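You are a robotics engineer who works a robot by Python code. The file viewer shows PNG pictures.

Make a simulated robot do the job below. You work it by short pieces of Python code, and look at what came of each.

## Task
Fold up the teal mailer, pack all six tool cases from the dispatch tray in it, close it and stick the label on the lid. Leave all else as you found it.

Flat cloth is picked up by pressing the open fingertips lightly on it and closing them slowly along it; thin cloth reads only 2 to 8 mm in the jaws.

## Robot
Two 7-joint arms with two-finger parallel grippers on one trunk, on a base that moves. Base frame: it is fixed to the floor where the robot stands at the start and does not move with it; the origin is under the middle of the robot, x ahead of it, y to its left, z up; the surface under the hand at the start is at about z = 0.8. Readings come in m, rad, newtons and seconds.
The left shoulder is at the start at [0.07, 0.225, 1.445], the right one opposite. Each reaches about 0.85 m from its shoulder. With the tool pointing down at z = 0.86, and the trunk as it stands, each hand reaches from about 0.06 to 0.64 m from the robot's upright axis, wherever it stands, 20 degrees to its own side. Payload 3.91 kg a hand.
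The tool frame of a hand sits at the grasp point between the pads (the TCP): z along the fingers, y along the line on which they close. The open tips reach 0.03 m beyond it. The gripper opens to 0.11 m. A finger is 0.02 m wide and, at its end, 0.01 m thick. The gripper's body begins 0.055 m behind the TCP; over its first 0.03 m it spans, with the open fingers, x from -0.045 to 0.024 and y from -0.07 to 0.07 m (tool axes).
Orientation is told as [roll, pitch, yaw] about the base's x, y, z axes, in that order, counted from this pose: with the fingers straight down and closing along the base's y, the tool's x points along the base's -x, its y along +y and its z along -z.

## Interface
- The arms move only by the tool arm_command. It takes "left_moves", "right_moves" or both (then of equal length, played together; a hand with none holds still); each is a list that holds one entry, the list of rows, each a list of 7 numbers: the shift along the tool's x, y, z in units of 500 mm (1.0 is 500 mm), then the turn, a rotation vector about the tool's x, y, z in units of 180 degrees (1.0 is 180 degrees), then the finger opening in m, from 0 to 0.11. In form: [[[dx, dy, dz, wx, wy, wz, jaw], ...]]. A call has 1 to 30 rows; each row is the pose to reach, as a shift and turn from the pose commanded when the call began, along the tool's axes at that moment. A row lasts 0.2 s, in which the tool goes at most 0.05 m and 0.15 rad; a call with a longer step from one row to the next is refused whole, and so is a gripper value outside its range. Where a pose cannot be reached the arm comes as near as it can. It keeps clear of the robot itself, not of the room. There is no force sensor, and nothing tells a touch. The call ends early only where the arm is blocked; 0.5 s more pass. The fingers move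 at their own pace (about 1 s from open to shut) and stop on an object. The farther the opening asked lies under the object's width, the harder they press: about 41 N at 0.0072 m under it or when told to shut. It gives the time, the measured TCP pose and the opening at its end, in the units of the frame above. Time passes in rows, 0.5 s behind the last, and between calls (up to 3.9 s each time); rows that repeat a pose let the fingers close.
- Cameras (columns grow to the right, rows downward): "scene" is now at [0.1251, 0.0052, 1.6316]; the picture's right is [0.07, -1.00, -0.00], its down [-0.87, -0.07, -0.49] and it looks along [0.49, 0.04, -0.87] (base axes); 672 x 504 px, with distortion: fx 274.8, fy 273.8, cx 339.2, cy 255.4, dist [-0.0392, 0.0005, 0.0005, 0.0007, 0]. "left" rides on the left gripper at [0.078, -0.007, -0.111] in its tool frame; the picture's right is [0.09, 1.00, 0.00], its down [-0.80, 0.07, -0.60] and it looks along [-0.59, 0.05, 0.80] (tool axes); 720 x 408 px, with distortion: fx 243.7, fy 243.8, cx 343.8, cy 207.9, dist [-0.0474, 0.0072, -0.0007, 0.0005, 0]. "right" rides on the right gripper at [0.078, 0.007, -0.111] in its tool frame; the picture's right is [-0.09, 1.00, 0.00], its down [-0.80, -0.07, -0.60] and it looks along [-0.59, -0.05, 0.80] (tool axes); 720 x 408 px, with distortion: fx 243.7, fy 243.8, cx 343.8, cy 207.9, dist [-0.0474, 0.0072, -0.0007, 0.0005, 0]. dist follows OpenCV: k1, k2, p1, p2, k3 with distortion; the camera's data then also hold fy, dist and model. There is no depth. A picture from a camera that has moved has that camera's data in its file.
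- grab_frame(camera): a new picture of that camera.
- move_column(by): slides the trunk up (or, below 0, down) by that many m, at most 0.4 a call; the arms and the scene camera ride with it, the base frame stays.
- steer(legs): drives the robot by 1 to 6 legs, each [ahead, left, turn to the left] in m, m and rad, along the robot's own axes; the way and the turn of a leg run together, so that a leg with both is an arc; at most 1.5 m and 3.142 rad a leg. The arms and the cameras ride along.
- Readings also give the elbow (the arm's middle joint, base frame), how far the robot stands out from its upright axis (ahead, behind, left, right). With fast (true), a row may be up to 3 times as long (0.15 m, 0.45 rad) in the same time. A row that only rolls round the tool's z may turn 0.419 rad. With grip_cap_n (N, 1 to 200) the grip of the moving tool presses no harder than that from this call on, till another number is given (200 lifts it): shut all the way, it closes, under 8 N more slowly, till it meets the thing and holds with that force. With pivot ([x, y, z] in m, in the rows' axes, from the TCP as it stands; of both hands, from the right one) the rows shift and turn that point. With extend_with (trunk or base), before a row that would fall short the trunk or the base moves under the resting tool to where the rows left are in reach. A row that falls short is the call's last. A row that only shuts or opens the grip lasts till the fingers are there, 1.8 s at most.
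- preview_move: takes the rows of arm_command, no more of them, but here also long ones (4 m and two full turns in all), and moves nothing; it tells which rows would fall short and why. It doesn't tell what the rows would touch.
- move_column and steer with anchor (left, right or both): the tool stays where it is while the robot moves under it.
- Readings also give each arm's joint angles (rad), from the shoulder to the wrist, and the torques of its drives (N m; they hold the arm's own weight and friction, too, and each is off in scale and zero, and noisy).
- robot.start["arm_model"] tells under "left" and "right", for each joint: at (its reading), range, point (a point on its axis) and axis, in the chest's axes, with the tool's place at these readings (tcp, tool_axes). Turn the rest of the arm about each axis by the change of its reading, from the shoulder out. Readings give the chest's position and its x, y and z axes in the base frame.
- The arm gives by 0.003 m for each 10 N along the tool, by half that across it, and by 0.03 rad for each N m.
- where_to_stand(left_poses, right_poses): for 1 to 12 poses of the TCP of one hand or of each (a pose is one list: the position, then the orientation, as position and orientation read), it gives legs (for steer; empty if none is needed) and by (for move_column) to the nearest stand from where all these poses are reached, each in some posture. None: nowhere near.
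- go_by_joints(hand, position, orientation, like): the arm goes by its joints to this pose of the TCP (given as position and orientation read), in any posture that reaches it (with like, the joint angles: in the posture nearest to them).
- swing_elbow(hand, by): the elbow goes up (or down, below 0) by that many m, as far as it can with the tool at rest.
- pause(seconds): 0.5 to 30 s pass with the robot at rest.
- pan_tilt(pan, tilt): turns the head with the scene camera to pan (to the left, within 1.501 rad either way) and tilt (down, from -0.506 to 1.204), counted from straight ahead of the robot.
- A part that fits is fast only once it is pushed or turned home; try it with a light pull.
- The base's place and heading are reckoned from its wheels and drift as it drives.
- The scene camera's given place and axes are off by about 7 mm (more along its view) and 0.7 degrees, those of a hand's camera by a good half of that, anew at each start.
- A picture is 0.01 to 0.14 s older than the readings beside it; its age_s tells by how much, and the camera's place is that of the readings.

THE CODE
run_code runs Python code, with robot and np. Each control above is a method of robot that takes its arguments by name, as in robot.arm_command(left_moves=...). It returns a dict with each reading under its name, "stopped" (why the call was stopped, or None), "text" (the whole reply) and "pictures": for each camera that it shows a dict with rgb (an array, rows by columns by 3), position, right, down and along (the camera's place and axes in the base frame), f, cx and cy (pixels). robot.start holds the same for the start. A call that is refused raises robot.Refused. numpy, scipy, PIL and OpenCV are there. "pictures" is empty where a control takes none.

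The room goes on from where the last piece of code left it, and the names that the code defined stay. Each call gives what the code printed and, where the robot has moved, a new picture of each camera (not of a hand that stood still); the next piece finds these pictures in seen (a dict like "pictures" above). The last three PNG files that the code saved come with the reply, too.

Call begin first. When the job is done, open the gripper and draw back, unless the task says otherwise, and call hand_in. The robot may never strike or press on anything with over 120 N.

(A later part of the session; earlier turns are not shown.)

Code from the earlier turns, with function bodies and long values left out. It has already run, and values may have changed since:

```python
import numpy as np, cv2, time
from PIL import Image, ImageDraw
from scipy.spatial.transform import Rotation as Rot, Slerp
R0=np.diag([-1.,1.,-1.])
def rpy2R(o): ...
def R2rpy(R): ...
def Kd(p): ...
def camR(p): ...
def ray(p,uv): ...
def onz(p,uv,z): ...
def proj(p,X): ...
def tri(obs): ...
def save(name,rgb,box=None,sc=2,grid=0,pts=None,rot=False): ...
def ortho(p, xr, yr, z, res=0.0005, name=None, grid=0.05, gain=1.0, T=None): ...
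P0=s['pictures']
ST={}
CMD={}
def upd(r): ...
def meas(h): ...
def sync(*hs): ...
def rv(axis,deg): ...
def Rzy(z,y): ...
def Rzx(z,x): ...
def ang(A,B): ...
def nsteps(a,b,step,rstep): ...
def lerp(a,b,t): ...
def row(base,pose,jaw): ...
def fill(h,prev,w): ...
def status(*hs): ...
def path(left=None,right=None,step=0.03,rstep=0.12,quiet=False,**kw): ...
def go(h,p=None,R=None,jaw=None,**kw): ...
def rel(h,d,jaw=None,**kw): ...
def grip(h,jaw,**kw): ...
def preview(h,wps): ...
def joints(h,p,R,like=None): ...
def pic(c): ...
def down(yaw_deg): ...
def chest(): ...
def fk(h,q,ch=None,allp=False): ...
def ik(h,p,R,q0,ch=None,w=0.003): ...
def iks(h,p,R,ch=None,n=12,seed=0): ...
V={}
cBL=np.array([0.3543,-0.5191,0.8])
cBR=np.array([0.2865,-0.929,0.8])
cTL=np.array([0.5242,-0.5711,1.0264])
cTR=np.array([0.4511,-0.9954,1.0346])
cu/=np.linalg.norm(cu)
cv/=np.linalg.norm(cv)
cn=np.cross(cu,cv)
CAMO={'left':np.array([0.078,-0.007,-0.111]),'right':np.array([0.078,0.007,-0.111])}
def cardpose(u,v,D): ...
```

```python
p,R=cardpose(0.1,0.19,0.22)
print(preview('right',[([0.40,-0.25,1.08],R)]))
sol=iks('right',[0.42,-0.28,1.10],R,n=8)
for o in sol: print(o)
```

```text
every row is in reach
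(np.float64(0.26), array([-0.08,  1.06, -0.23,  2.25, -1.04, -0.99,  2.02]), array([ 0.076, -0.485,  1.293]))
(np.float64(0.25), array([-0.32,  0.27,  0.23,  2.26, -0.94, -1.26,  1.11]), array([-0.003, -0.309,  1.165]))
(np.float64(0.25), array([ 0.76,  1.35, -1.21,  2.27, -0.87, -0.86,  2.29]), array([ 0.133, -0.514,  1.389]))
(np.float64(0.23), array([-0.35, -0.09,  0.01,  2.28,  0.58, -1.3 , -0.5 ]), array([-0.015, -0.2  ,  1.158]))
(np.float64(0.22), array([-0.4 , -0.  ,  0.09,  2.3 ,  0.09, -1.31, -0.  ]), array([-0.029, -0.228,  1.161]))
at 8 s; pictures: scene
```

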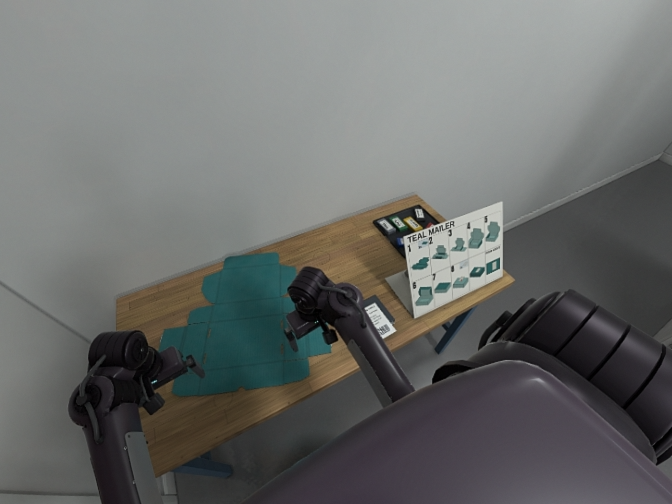

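```python
go('right',[0.42,-0.27,1.10],R)
r=upd(robot.steer(legs=[[-0.10,-0.33,-0.108]])); print(r['text']); sync()
upd(robot.pan_tilt(pan=-0.3,tilt=1.0))
```

```text
right p [ 0.4169 -0.2666  1.102 ] rpy [ -0.6 -33.8  -9.3] jaw 0.1099 err mm [-3.1  3.4  2. ] deg [ 0. -0. -0.] q [-0.4   0.2   0.15  2.31 -0.53 -1.3   0.73]
t: 13.2
left_position: [0.3772, -0.2154, 1.0122]
left_orientation: [0.001, 0.002, -0.097]
left_grip_width: 0.11
left_joint angles: [0.127, -0.113, 0.014, 1.635, -0.545, -1.792, 0.536]
left_joint torques: [12.49, -2.11, -0.1, 7.86, 0.06, 0.02, -0.15]
left_elbow: [0.0342, -0.1442, 1.152]
right_position: [0.2779, -0.6297, 1.1]
right_orientation: [-0.012, -0.59, -0.258]
right_grip_width: 0.1099
right_joint angles: [-0.407, 0.199, 0.152, 2.314, -0.532, -1.3, 0.731]
right_joint torques: [3.59, 2.37, 1.18, 8.58, 0.54, 0.3, 0.12]
right_elbow: [-0.1696, -0.6065, 1.1702]
trunk travel left (down, up): [-0.94, 0.0]
robot x, y, heading: [-0.1108, -0.3251, -0.097]
stands out: [0.528, 0.265, 0.284, 0.348]
chest position: [-0.108, -0.3262, 1.4452]
chest axes: [[0.9952, -0.098, -0.0023], [0.098, 0.9952, 0.0011], [0.0022, -0.0013, 1.0]]
head pan, tilt: [-0.599, 0.848]
at 14 s; pictures: scene, right, left
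```

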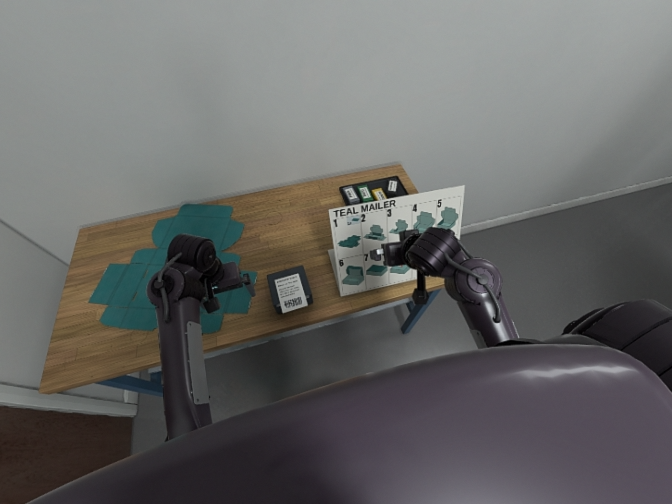

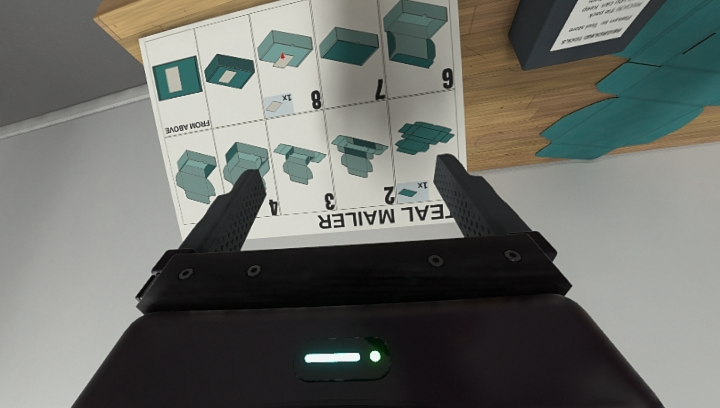

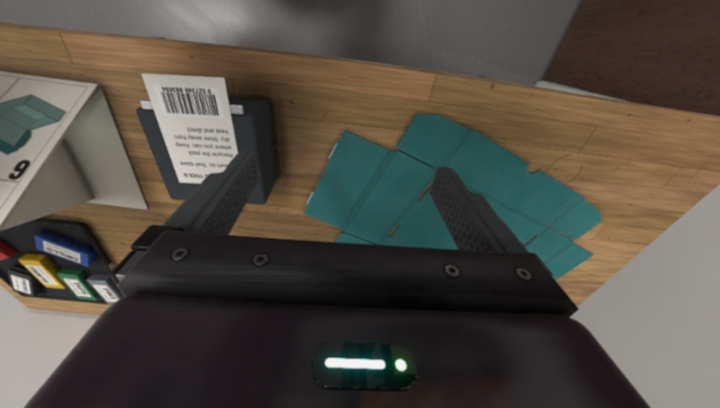

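```python
def cardimg(p,ur,vr,res=0.00025):
    us=np.arange(ur[0],ur[1],res);vs=np.arange(vr[1],vr[0],-res)
    Vv,U=np.meshgrid(vs,us,indexing='ij')
    X=cBL+U.ravel()[:,None]*cu+Vv.ravel()[:,None]*cv
    uv=proj(p,X).astype(np.float32)
    return cv2.remap(np.asarray(p['rgb']).astype(np.uint8),uv[:,0].reshape(U.shape),uv[:,1].reshape(U.shape),cv2.INTER_CUBIC)
CP={}
for nm,(u,v) in {'a':(0.15,0.20),'b':(0.32,0.20),'c':(0.32,0.08)}.items():
    p,R=cardpose(u,v,0.205)
    if not go('right',p,R): break
    CP[nm]=pic('right')
    Image.fromarray(cardimg(CP[nm],(u-0.16,u+0.16),(v-0.09,v+0.08))).save(nm+'.png')
```

```text
right p [ 0.4117 -0.6883  1.033 ] rpy [ -0.6 -33.6  -9.4] jaw 0.1099 err mm [ 0.1 -2.6 -2.9] deg [ 0.1  0.2 -0.2] q [ 0.02  0.26  0.12  1.71 -0.53 -1.1   0.57]
right p [ 0.3857 -0.8517  1.0382] rpy [ -0.6 -33.7  -9.5] jaw 0.1099 err mm [2.4 1.6 0.7] deg [ 0.1  0.  -0.2] q [ 0.14  0.36  0.52  1.44 -0.92 -0.96  0.51]
right p [ 0.3121 -0.8414  0.9426] rpy [ -0.6 -33.7  -9.6] jaw 0.1099 err mm [0.5 0.7 0.6] deg [ 0.1  0.  -0.3] q [-0.13  0.33  0.5   1.44 -0.71 -0.72  0.36]
at 19 s; pictures: scene, right, a.png, b.png, c.png
```

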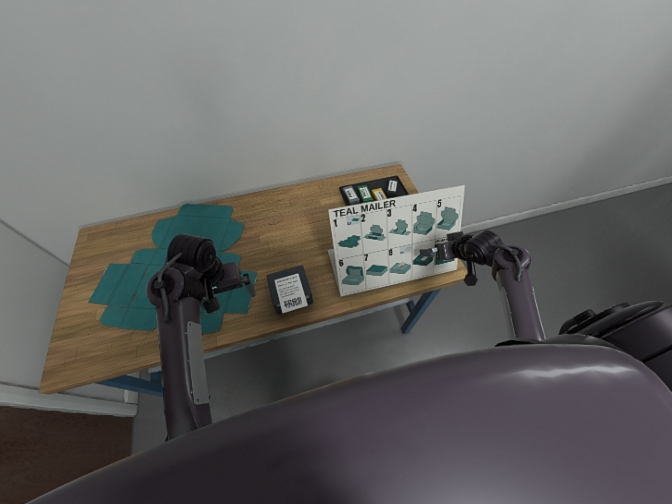

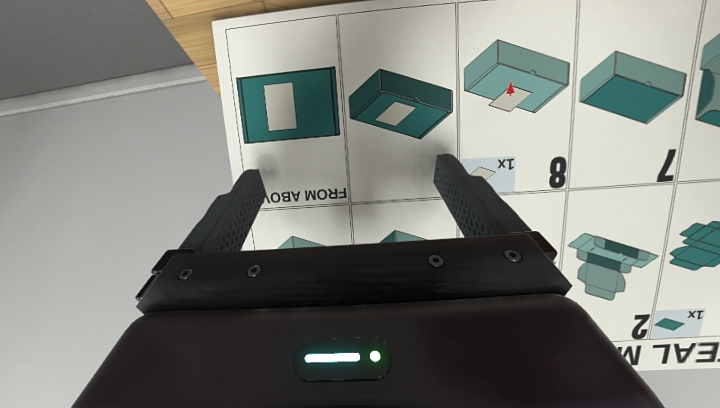

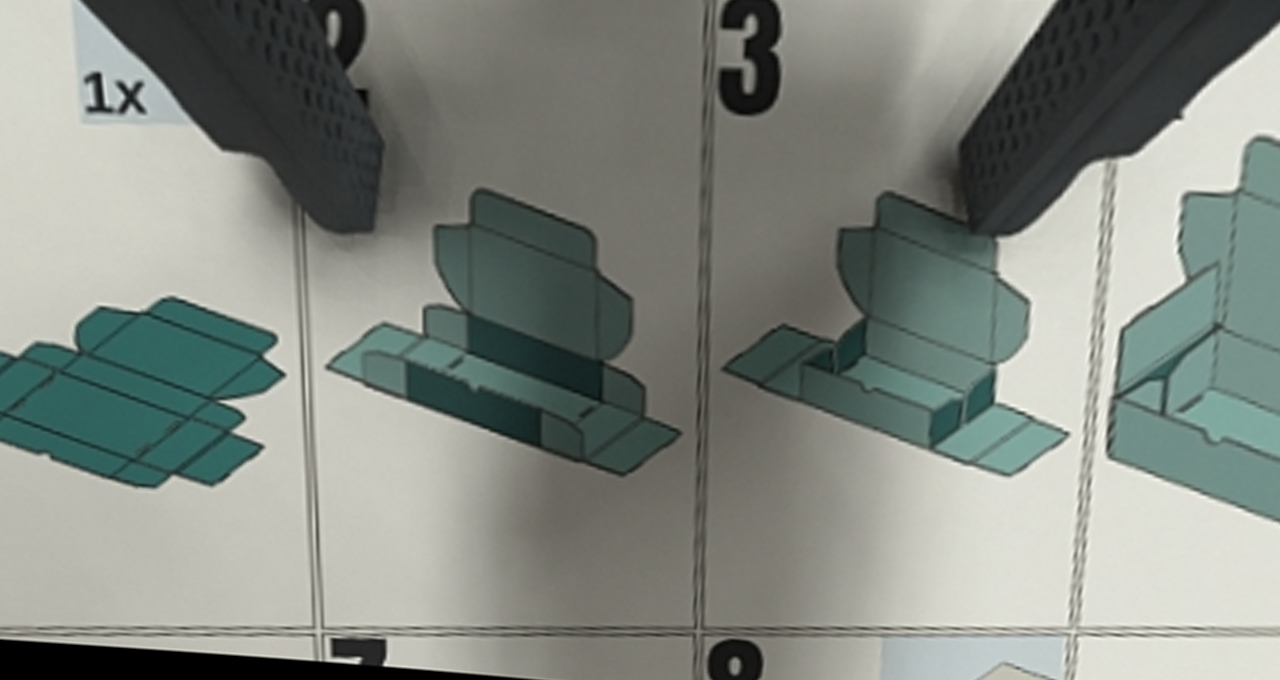

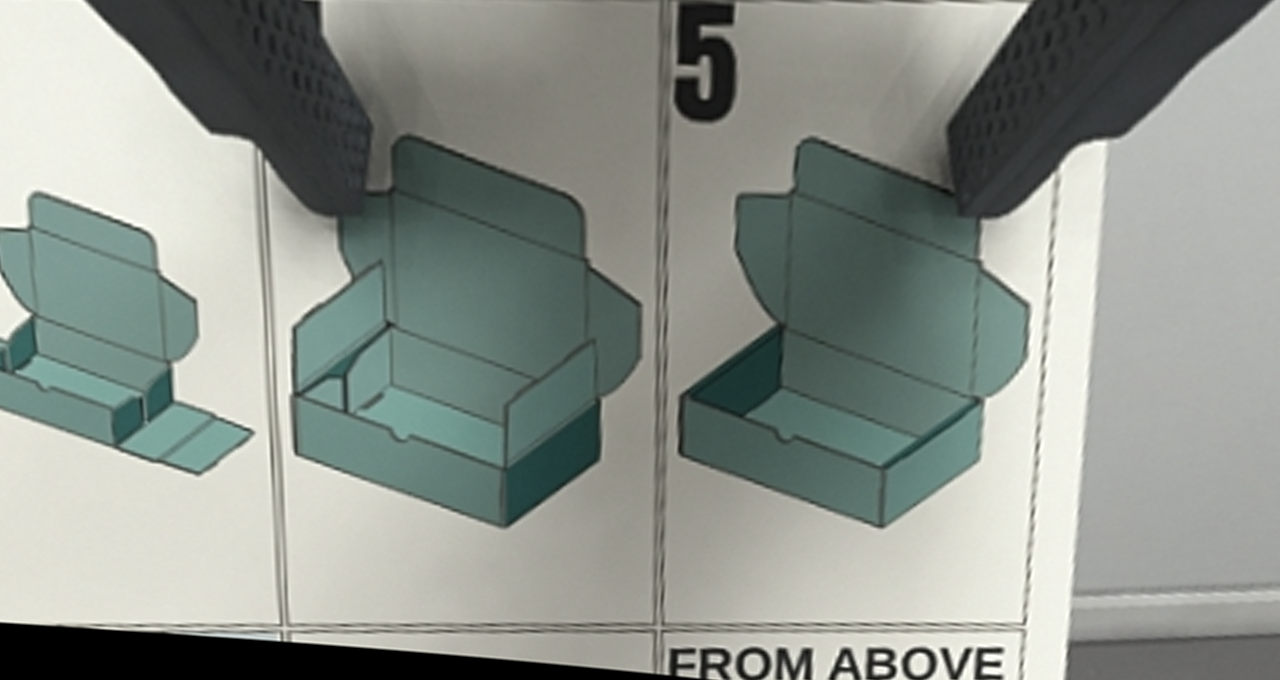

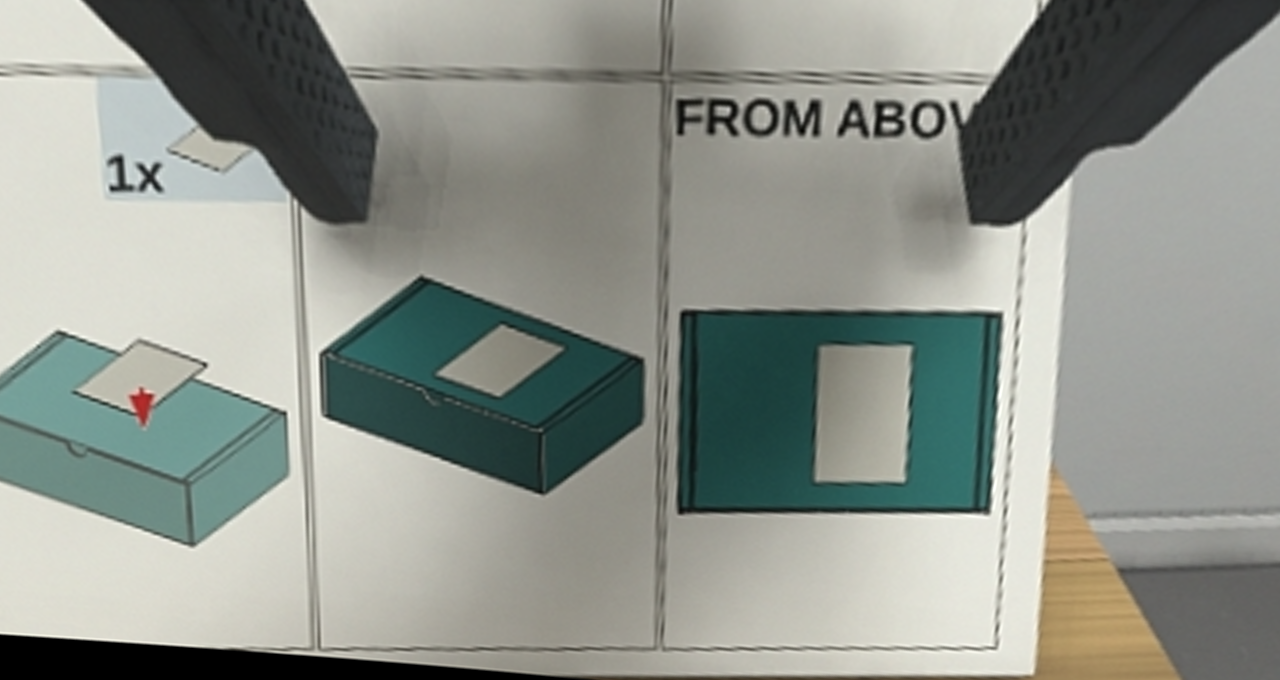

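```python
p,R=cardpose(0.10,0.08,0.215)
go('right',p,R); CP['d']=pic('right')
Image.fromarray(cardimg(CP['d'],(-0.02,0.24),(0.0,0.15),0.0002)).save('a.png')
save('b.png',pic('scene'),(250,150,480,330),5,grid=20)
go('right',[0.30,-0.62,1.10],R)
```

```text
right p [ 0.3431 -0.6265  0.9495] rpy [ -0.6 -33.7  -9.5] jaw 0.1099 err mm [ 2.7 -2.7  3.6] deg [ 0.   0.  -0.2] q [-0.25  0.19 -0.05  1.76 -0.06 -0.92  0.28]
right p [ 0.3006 -0.6204  1.105 ] rpy [ -0.6 -33.7  -9.5] jaw 0.1099 err mm [ 0.6 -0.4  5. ] deg [ 0.   0.  -0.2] q [-0.34  0.01  0.13  2.27 -0.28 -1.34  0.25]
at 23 s; pictures: scene, right, a.png, b.png
```

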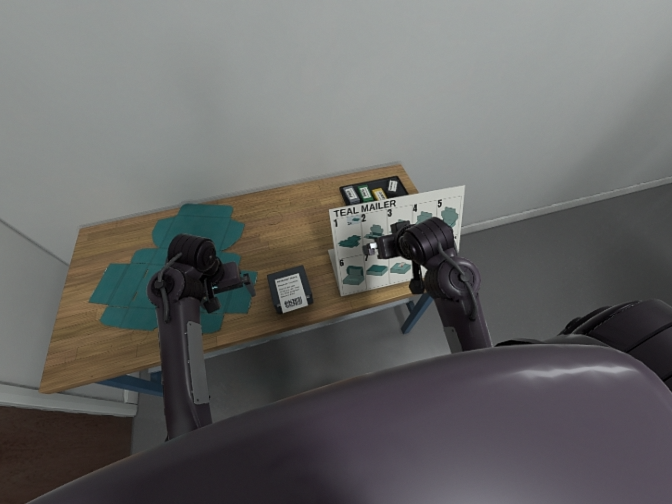

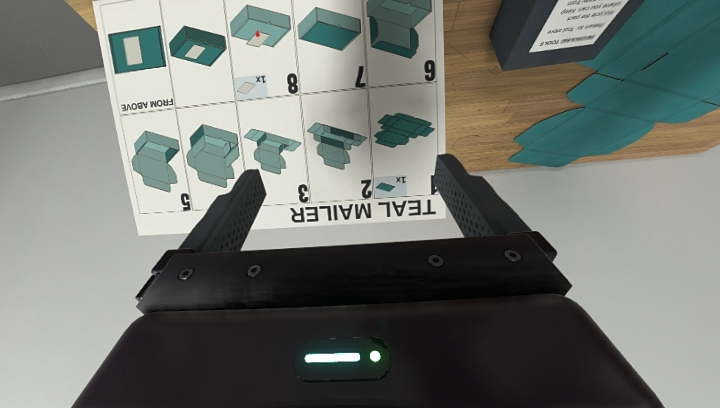

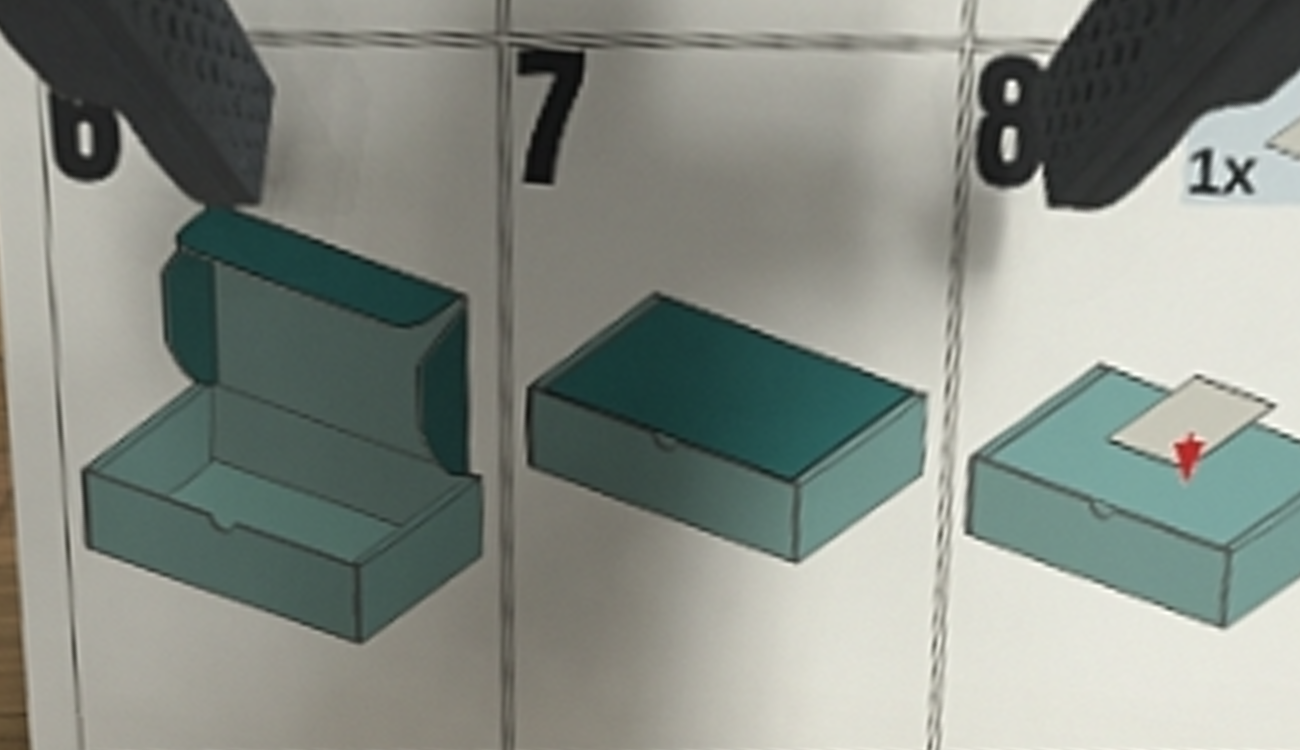

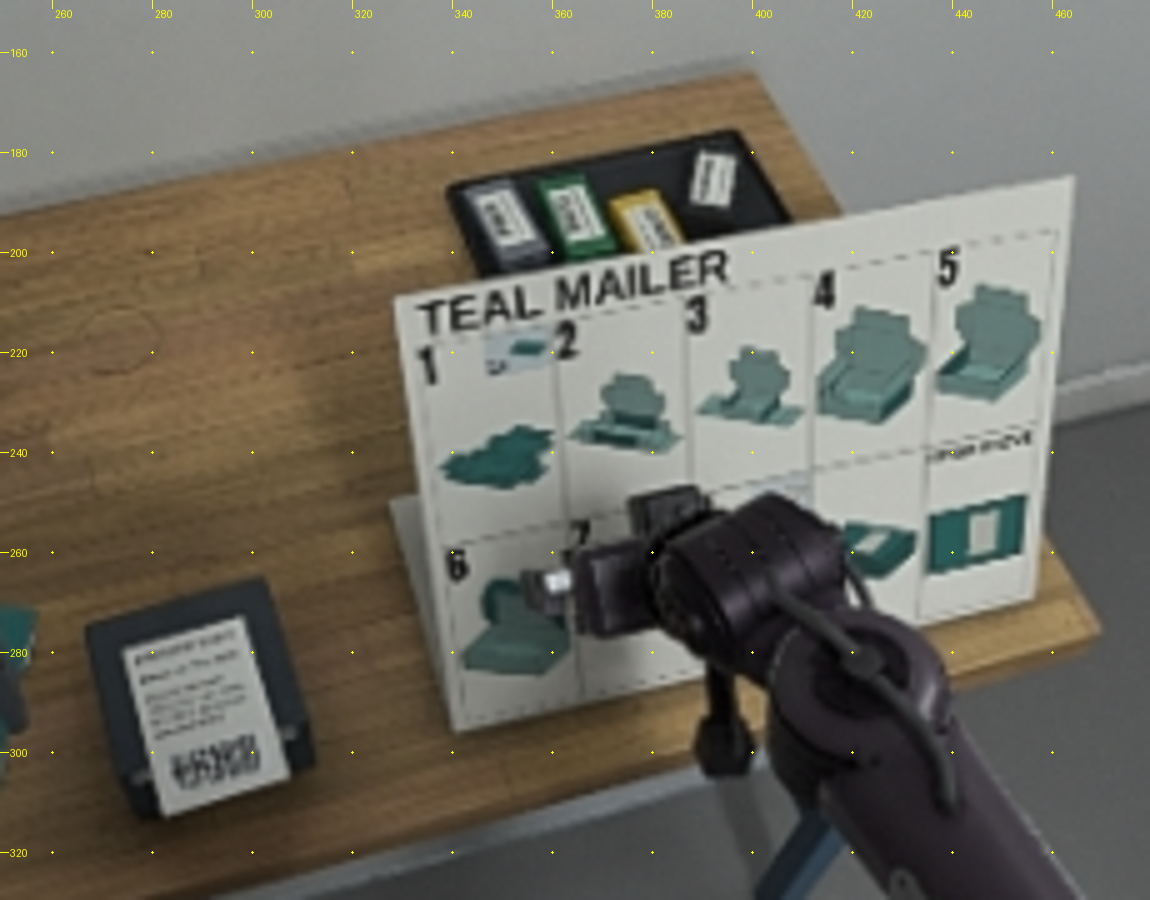

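```python
def drive(x,y,th):
    X,Y,T=ST['robot x, y, heading']; d=np.array([x-X,y-Y]); c,s_=np.cos(T),np.sin(T)
    legs=[[float(c*d[0]+s_*d[1]),float(-s_*d[0]+c*d[1]),0.0]]
    if abs(th-T)>0.01: legs.append([0.0,0.0,float(th-T)])
    r=upd(robot.steer(legs=legs)); sync(); print(r['stopped'],ST['robot x, y, heading'],ST['stands out'])
    return r
drive(-0.03,0.04,-0.108)
upd(robot.pan_tilt(pan=0,tilt=1.0))
print(preview('left',[([0.45,0.33,1.08],rv([0,0,1],-6)@rv([0,1,0],-25)@R0)]))
```

```text
None [-0.0331, 0.0134, -0.111] [0.528, 0.265, 0.287, 0.325]
left hand would fall short: row 1 (row 1: the arm would meet the robot's body; short by 0.164 m and 0.332 rad; another posture of the arm reaches the last pose; with extend_with the robot looks for a place from which the rows are in reach)
at 27 s; pictures: scene, right, left
```

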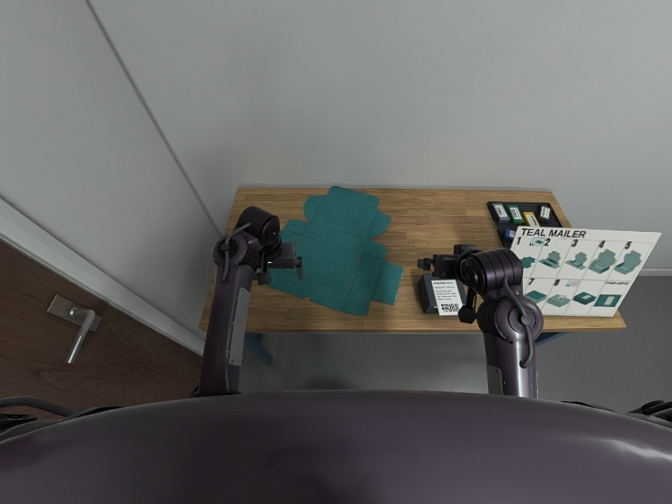

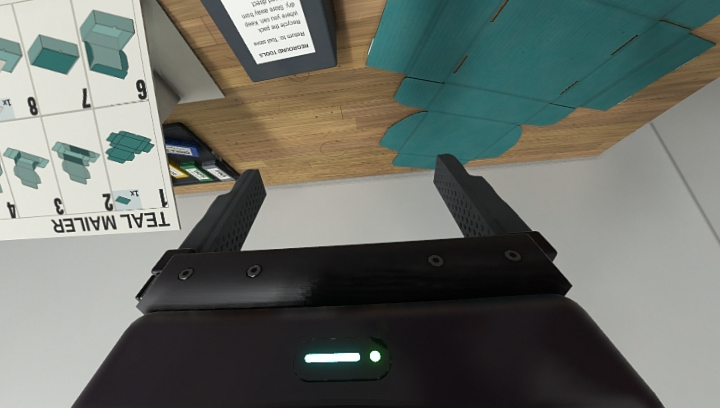

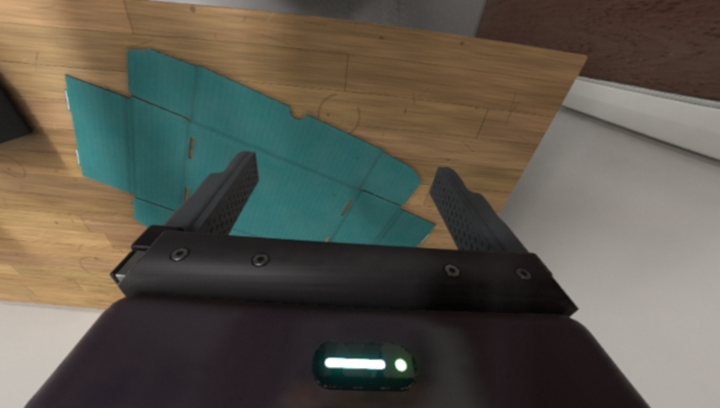

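```python
lib4=r'''
WF={'yaw':-0.108,'o':np.zeros(3)}
def WR(): return Rot.from_rotvec([0,0,WF['yaw']]).as_matrix()
def w_p(p): return WR().T@(np.array(p,float)-WF['o'])
def b_p(p): return WR()@np.array(p,float)+WF['o']
def w_pic(p):
    if p.get('_w'): return p
    q=dict(p); q['position']=w_p(p['position'])
    for k in('right','down','along'): q[k]=WR().T@np.array(p[k],float)
    q['_w']=True; return q
def meas(h): return w_p(ST[h+'_position']),WR().T@rpy2R(ST[h+'_orientation'])
def chest(): return w_p(ST['chest position']),WR().T@np.array(ST['chest axes'],float).T
def pic(c):
    r=upd(robot.grab_frame(camera=c)); return w_pic(r['pictures'][c])
def joints(h,p,R,like=None):
    kw={} if like is None else {'like':[float(x) for x in like]}
    r=upd(robot.go_by_joints(hand=h,position=[float(x) for x in b_p(p)],orientation=[float(x) for x in R2rpy(WR()@R)],**kw))
    if r['stopped']: print('STOPPED',r['stopped'])
    CMD[h]=(np.array(p,float),R); status(h); sync(h)
def status(*hs):
    for h in (hs or ('left','right')):
        p,R=meas(h); e=p-CMD[h][0]; er=Rot.from_matrix(R@CMD[h][1].T).as_rotvec()
        print(h[0],'p',p,'z',R[:,2].round(2),'x',R[:,0].round(2),'jaw',ST[h+'_grip_width'],'err',(e*1000).round(1),np.degrees(er).round(1),'q',np.round(ST[h+'_joint angles'],2))
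def robotpose():
    X,Y,T=ST['robot x, y, heading']; return np.r_[w_p([X,Y,0])[:2],T-WF['yaw']]
def drive(x,y,th=0,**kw):
    X,Y,T=robotpose(); d=np.array([x-X,y-Y]); c,s_=np.cos(T),np.sin(T)
    legs=[[float(c*d[0]+s_*d[1]),float(-s_*d[0]+c*d[1]),0.0]]
    if abs(th-T)>0.02: legs.append([0.0,0.0,float(th-T)])
    r=upd(robot.steer(legs=legs,**kw)); sync(); print(r['stopped'],robotpose(),ST['stands out'])
    return r
def ori(yaw=0,pitch=0,roll=0,spin=0):
    """tool spun about own z, rolled (+: tips to the left), pitched (+: tips ahead), yawed"""
    return rv([0,0,1],yaw)@rv([0,1,0],-pitch)@rv([1,0,0],roll)@rv([0,0,1],spin)@R0
'''
open('lib4.py','w').write(lib4); exec(lib4); sync(); status(); print(robotpose(),chest())
for o in iks('left',[0.38,0.30,1.08],ori(0,25),n=14): print(o)
```

```text
l p [0.4429 0.1696 1.0118] z [-0. -0. -1.] x [-1. -0.  0.] jaw 0.11 err [0. 0. 0.] [0. 0. 0.] q [ 0.13 -0.11  0.01  1.64 -0.55 -1.79  0.53]
r p [ 0.4052 -0.2425  1.1044] z [ 0.55 -0.05 -0.83] x [-0.83  0.05 -0.55] jaw 0.1099 err [0. 0. 0.] [0. 0. 0.] q [-0.34  0.02  0.13  2.27 -0.27 -1.34  0.26]
[-0.0343  0.0097 -0.003 ] (array([-0.0299,  0.0132,  1.4452]), array([[ 1.    , -0.0004,  0.0026],
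       [ 0.0004,  1.    , -0.0003],
       [-0.0026,  0.0003,  1.    ]]))
(np.float64(0.34), array([ 0.41,  1.32, -0.8 ,  2.18, -0.98, -0.66,  2.07]), array([0.084, 0.525, 1.37 ]))
(np.float64(0.33), array([ 0.85,  1.37, -1.28,  2.18, -0.9 , -0.62,  2.13]), array([0.099, 0.528, 1.397]))
(np.float64(0.33), array([ 0.87,  1.37, -1.31,  2.18, -0.9 , -0.62,  2.13]), array([0.099, 0.528, 1.399]))
(np.float64(0.32), array([ 0.01,  1.12, -0.29,  2.16, -1.14, -0.75,  1.96]), array([0.056, 0.506, 1.31 ]))
(np.float64(0.3), array([-0.02,  1.09, -0.25,  2.16, -1.17, -0.76,  1.94]), array([0.053, 0.502, 1.301]))
(np.float64(0.24), array([-0.25, -0.16,  0.12,  2.21,  0.6 , -1.49, -0.8 ]), array([-0.018,  0.192,  1.153]))
(np.float64(0.21), array([-0.27, -0.2 ,  0.18,  2.22,  0.38, -1.49, -0.64]), array([-0.023,  0.183,  1.156]))
(np.float64(0.19), array([-0.09,  0.93, -0.09,  2.14, -1.28, -0.84,  1.86]), array([0.039, 0.477, 1.263]))
(np.float64(0.13), array([-0.26, -0.27,  0.33,  2.22, -0.17, -1.48, -0.26]), array([-0.02 ,  0.165,  1.159]))
(np.float64(0.13), array([-0.14, -0.01, -0.03,  2.14,  1.33, -1.54, -1.31]), array([0.014, 0.234, 1.146]))
at 27 s; pictures: none, as the robot has not moved
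```

```python
joints('left',[0.38,0.32,1.08],ori(0,25),like=[0.01,1.12,-0.29,2.16,-1.14,-0.75,1.96])
joints('right',[0.38,-0.30,1.08],ori(0,25),like=[0.01,1.12,-0.29,2.16,-1.14,-0.75,1.96])
S=pic('scene'); ortho(S,(0.3,1.0),(-0.45,0.5),0.8,0.0008,'a.png',gain=1.4)
```

```text
l p [0.3807 0.3204 1.0814] z [ 0.42  0.   -0.91] x [-0.91  0.   -0.42] jaw 0.11 err [0.7 0.4 1.4] [ 0.2  0.1 -0. ] q [-0.08  1.19 -0.22  2.16 -1.09 -0.69  1.92]
r p [ 0.381  -0.3003  1.0803] z [ 0.42  0.   -0.91] x [-0.91 -0.01 -0.42] jaw 0.1099 err [ 1.  -0.3  0.3] [ 0.1 -0.   0.4] q [-0.12  1.22 -0.19  2.16 -1.04 -0.66  1.9 ]
at 34 s; pictures: scene, right, left, a.png
```

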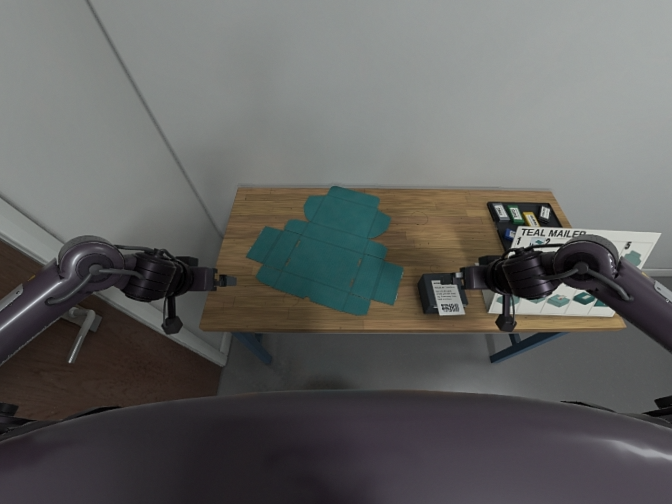

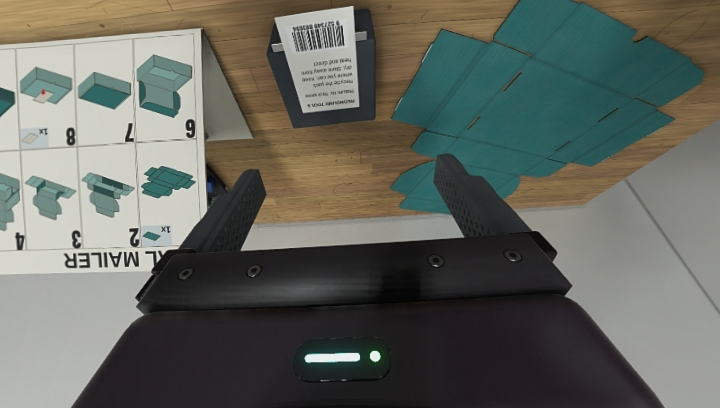

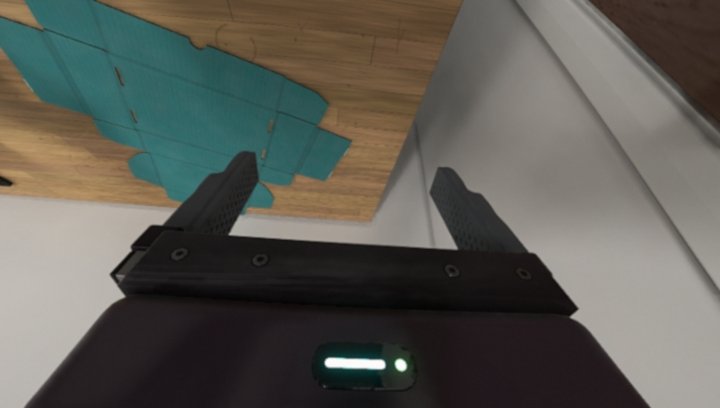

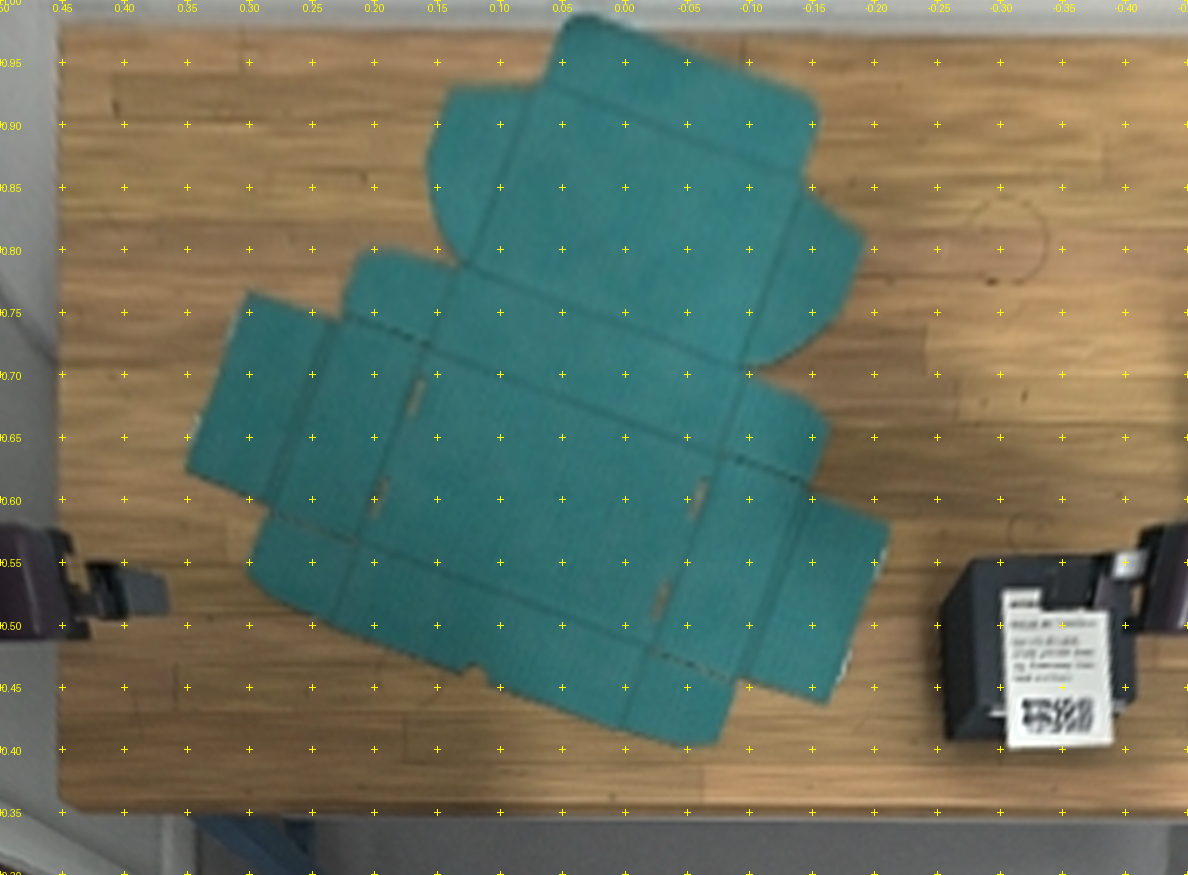

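```python
drive(0.06,0.06,0)
upd(robot.pan_tilt(pan=0,tilt=1.1))
CAL=[('scene',pic('scene'),None)]
def shot(h,p,R):
    ok=go(h,p,R,quiet=True)
    upd(robot.pause(seconds=0.6))
    P=pic(h); CAL.append((h,P,meas(h))); status(h); return ok
for p,R in [([0.52,-0.12,1.02],ori(0,10)),([0.58,0.05,1.04],ori(0,10)),([0.62,-0.02,0.93],ori(0,5)),([0.70,0.0,1.0],ori(0,25)),([0.58,-0.02,0.95],ori(50,10)),([0.56,0.0,0.98],ori(90,15)),([0.55,-0.1,0.92],ori(-15,5))]:
    if not shot('right',p,R): break
for i in (2,3,4): ortho(CAL[i][1],(0.38,0.95),(-0.25,0.38),0.803,0.0006,'%d.png'%i)
```

```text
None [0.0628 0.0607 0.001 ] [0.437, 0.265, 0.582, 0.583]
r p [ 0.5179 -0.1196  1.0226] z [ 0.18 -0.   -0.98] x [-0.98 -0.   -0.18] jaw 0.1099 err [-2.1  0.4  2.6] [-0.1 -0.3 -0. ] q [ 0.67  0.72 -0.94  1.73 -1.45 -0.75  2.27]
r p [0.5762 0.0502 1.0413] z [ 0.18 -0.   -0.98] x [-0.98 -0.   -0.18] jaw 0.1099 err [-3.8  0.2  1.3] [-0.1 -0.3  0. ] q [ 1.18  0.23 -1.48  1.31 -1.36 -0.52  2.57]
r p [ 0.6174 -0.0201  0.9296] z [ 0.09 -0.   -1.  ] x [-1.    0.   -0.09] jaw 0.1099 err [-2.6 -0.1 -0.4] [-0.2  0.  -0.1] q [ 1.08  0.2  -1.59  0.86 -1.08 -0.33  2.15]
r p [ 0.6969 -0.0002  1.0016] z [ 0.42 -0.   -0.91] x [-0.91  0.   -0.42] jaw 0.1099 err [-3.1 -0.2  1.6] [ 0.   0.  -0.1] q [ 1.19  0.25 -1.62  1.03 -0.88 -0.52  2.18]
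r p [ 0.5779 -0.0206  0.9507] z [ 0.11  0.13 -0.98] x [-0.63 -0.75 -0.17] jaw 0.1099 err [-2.1 -0.6  0.7] [-0.1 -0.   0. ] q [ 1.22  0.41 -1.83  1.28 -0.92 -0.2   1.53]
r p [ 0.5586 -0.0004  0.9817] z [-0.    0.26 -0.97] x [ 0.   -0.97 -0.26] jaw 0.1099 err [-1.4 -0.4  1.7] [-0. -0.  0.] q [ 1.34  0.44 -1.93  1.38 -0.87  0.03  0.94]
r p [ 0.548  -0.0999  0.9226] z [ 0.08 -0.02 -1.  ] x [-0.96  0.26 -0.08] jaw 0.1099 err [-2.   0.1  2.6] [ 0.   0.1 -0.2] q [ 1.03  0.55 -1.62  1.31 -1.05 -0.42  2.51]
at 56 s; pictures: scene, right, left, 2.png, 3.png, 4.png
```

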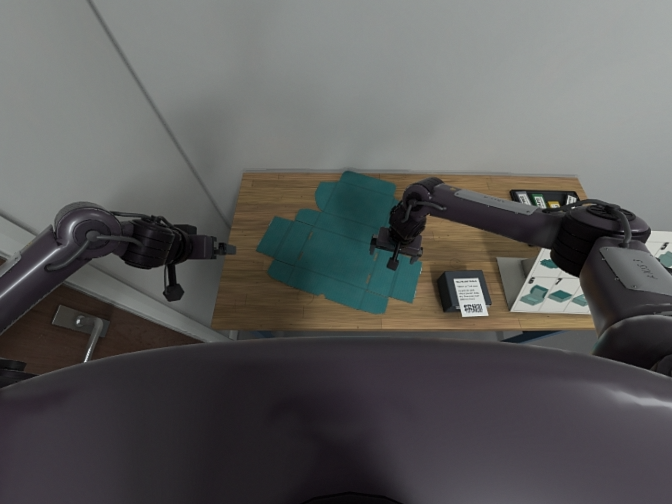

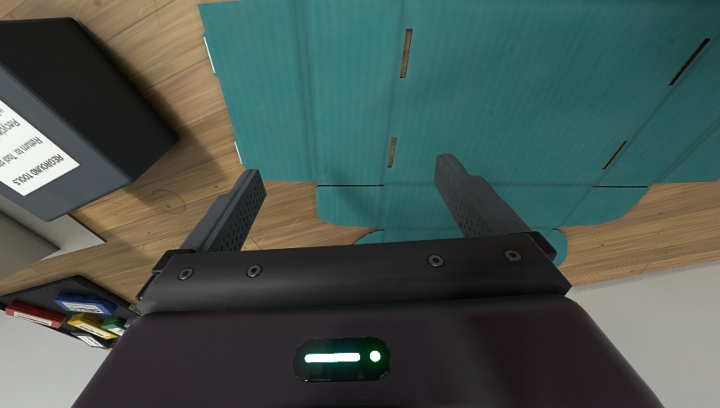

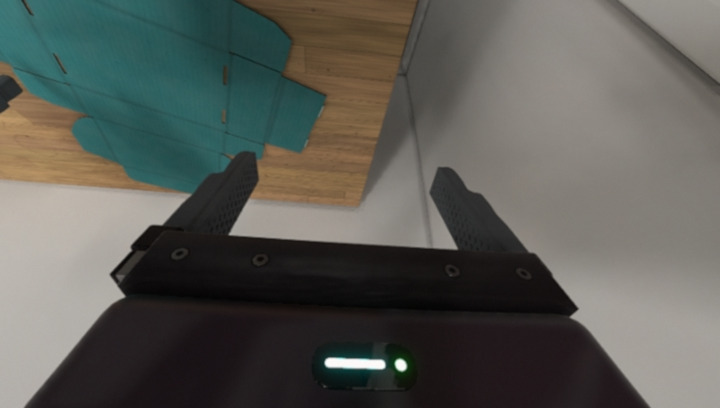

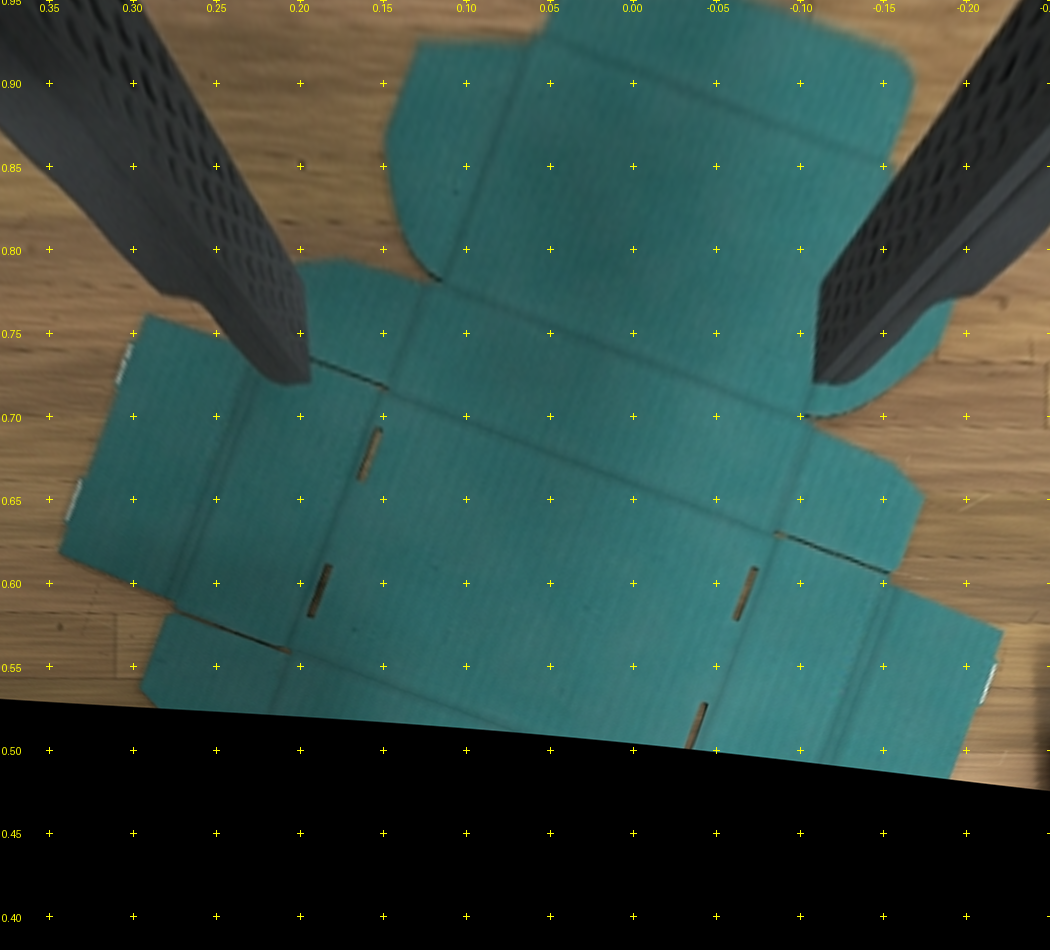

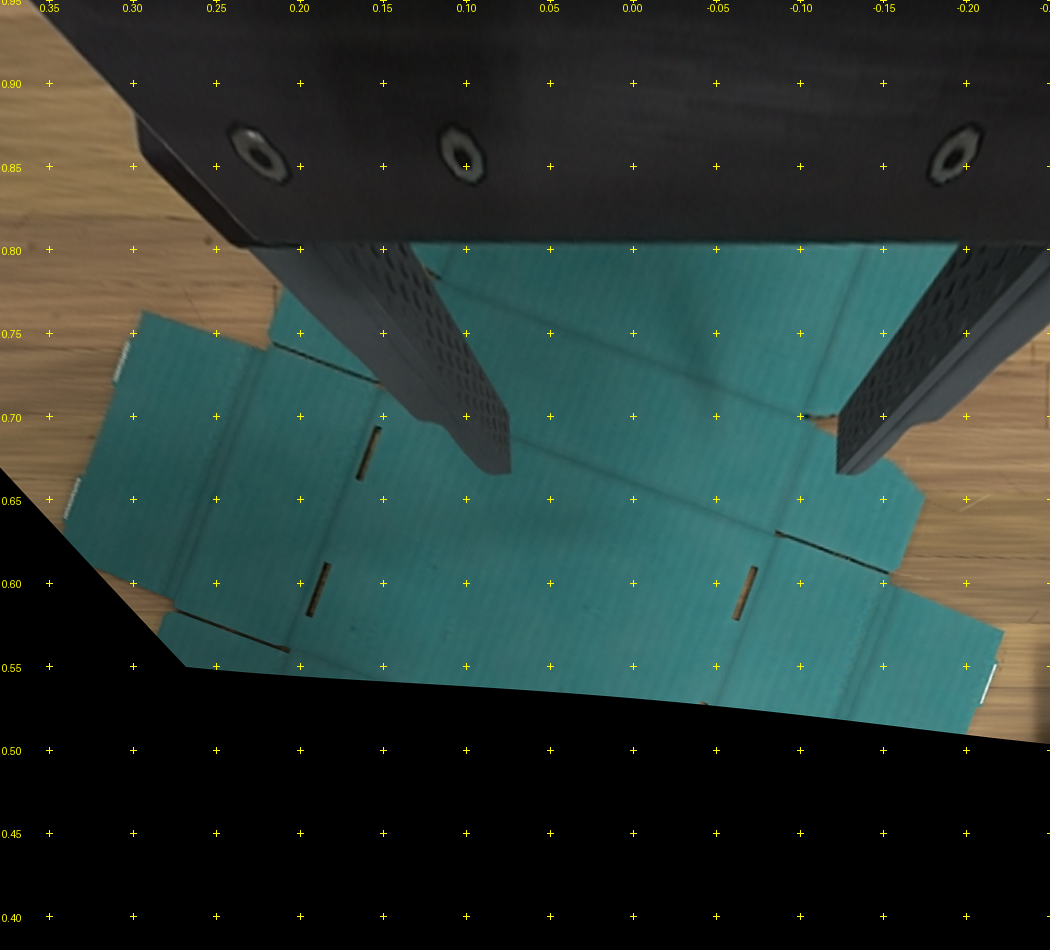

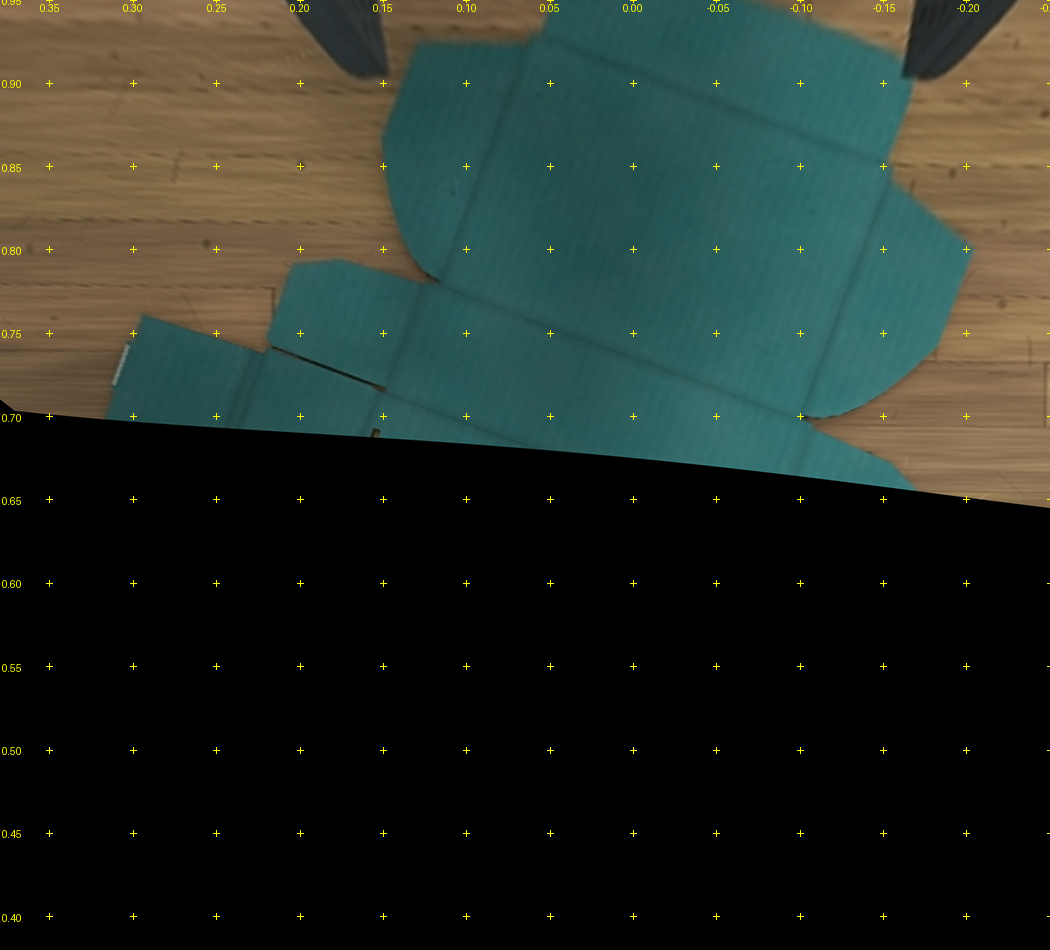

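```python
shot('right',[0.47,-0.02,0.98],ori(-15,0))
shot('right',[0.47,-0.28,1.05],ori(0,15))
for p,R in [([0.50,0.22,1.02],ori(0,15)),([0.50,0.1,0.95],ori(0,5)),([0.62,0.12,0.95],ori(0,10)),([0.58,0.12,0.95],ori(-50,10)),([0.58,0.14,0.98],ori(-90,15)),([0.58,0.28,0.93],ori(-90,5)),([0.47,0.33,1.05],ori(0,15))]:
    if not shot('left',p,R): break
CAL.append(('scene',pic('scene'),None))
print(len(CAL))
for h,P,m in CAL:
    if m is not None: print(h,m[1].T@(P['position']-m[0]),(m[1].T@camR(P))[:,2])
```

```text
r p [ 0.4696 -0.0193  0.98  ] z [ 0. -0. -1.] x [-0.96  0.26 -0.  ] jaw 0.1099 err [-0.4  0.7  0. ] [-0.  -0.1 -0.3] q [ 1.04  0.48 -1.56  1.6  -1.32 -0.47  2.89]
r p [ 0.4707 -0.2823  1.0499] z [ 0.26  0.   -0.97] x [-0.97 -0.   -0.26] jaw 0.1099 err [ 0.7 -2.3 -0.1] [ 0.1 -0.1  0. ] q [ 1.05  1.41 -1.52  2.02 -0.94 -0.4   2.05]
l p [0.5004 0.2229 1.0211] z [ 0.26 -0.   -0.97] x [-0.97  0.   -0.26] jaw 0.11 err [0.4 2.9 1.1] [ 0.   0.  -0.1] q [ 0.65  0.74 -1.01  1.84 -1.38 -0.84  2.33]
l p [0.5    0.102  0.9531] z [ 0.09  0.   -1.  ] x [-1.    0.   -0.09] jaw 0.11 err [0.  2.  3.1] [ 0.1 -0.  -0.1] q [ 0.78  0.32 -1.24  1.37 -1.33 -0.79  2.38]
l p [0.6206 0.1222 0.9495] z [ 0.17  0.   -0.99] x [-0.99 -0.   -0.17] jaw 0.11 err [ 0.6  2.2 -0.5] [0.1 0.1 0.1] q [ 0.94  0.22 -1.26  0.96 -1.12 -0.66  2.03]
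l p [0.578  0.121  0.9501] z [ 0.11 -0.13 -0.99] x [-0.63  0.75 -0.17] jaw 0.11 err [-2.   1.   0.1] [ 0.1 -0.   0. ] q [ 1.    0.36 -1.46  1.19 -1.07 -0.42  1.34]
l p [0.5805 0.1418 0.9828] z [ 0.   -0.26 -0.97] x [-0.    0.97 -0.26] jaw 0.11 err [0.5 1.8 2.8] [-0.  -0.1  0.1] q [ 1.11  0.46 -1.53  1.23 -1.09 -0.13  0.67]
l p [0.5787 0.283  0.9288] z [-0.   -0.09 -1.  ] x [-0.    1.   -0.09] jaw 0.11 err [-1.3  3.  -1.2] [0.1 0.2 0. ] q [ 1.09  0.6  -1.64  1.14 -1.05 -0.13  0.49]
l p [0.4693 0.3302 1.0508] z [ 0.26  0.   -0.96] x [-0.96  0.   -0.26] jaw 0.11 err [-0.7  0.2  0.8] [ 0.1 -0.2 -0.3] q [ 0.93  1.21 -1.35  2.07 -1.1  -0.56  2.26]
18
right [ 0.0786  0.0057 -0.1111] [-0.5921 -0.0525  0.8041]
right [ 0.0789  0.0061 -0.1124] [-0.5916 -0.0522  0.8045]
right [ 0.0789  0.0051 -0.1107] [-0.5944 -0.0524  0.8025]
right [ 0.0778  0.0064 -0.113 ] [-0.5911 -0.0517  0.8049]
right [ 0.0785  0.0067 -0.113 ] [-0.5921 -0.0528  0.8041]
right [ 0.0798  0.0081 -0.112 ] [-0.5922 -0.0529  0.8041]
right [ 0.0783  0.0057 -0.111 ] [-0.5936 -0.0516  0.8031]
right [ 0.0789  0.006  -0.1116] [-0.5919 -0.0515  0.8044]
right [ 0.0786  0.0063 -0.1114] [-0.5922 -0.052   0.8041]
left [ 0.0769 -0.0071 -0.1128] [-0.5911  0.0539  0.8048]
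left [ 0.0765 -0.0046 -0.1106] [-0.5922  0.0516  0.8041]
left [ 0.0773 -0.0061 -0.1115] [-0.5916  0.0499  0.8047]
left [ 0.0768 -0.0049 -0.1125] [-0.5912  0.0527  0.8048]
left [ 0.0798 -0.0065 -0.1092] [-0.5923  0.0542  0.8039]
left [ 0.0773 -0.007  -0.1117] [-0.593   0.0532  0.8035]
left [ 0.0767 -0.0067 -0.1113] [-0.5914  0.0532  0.8046]
at 79 s; pictures: scene, right, left
```

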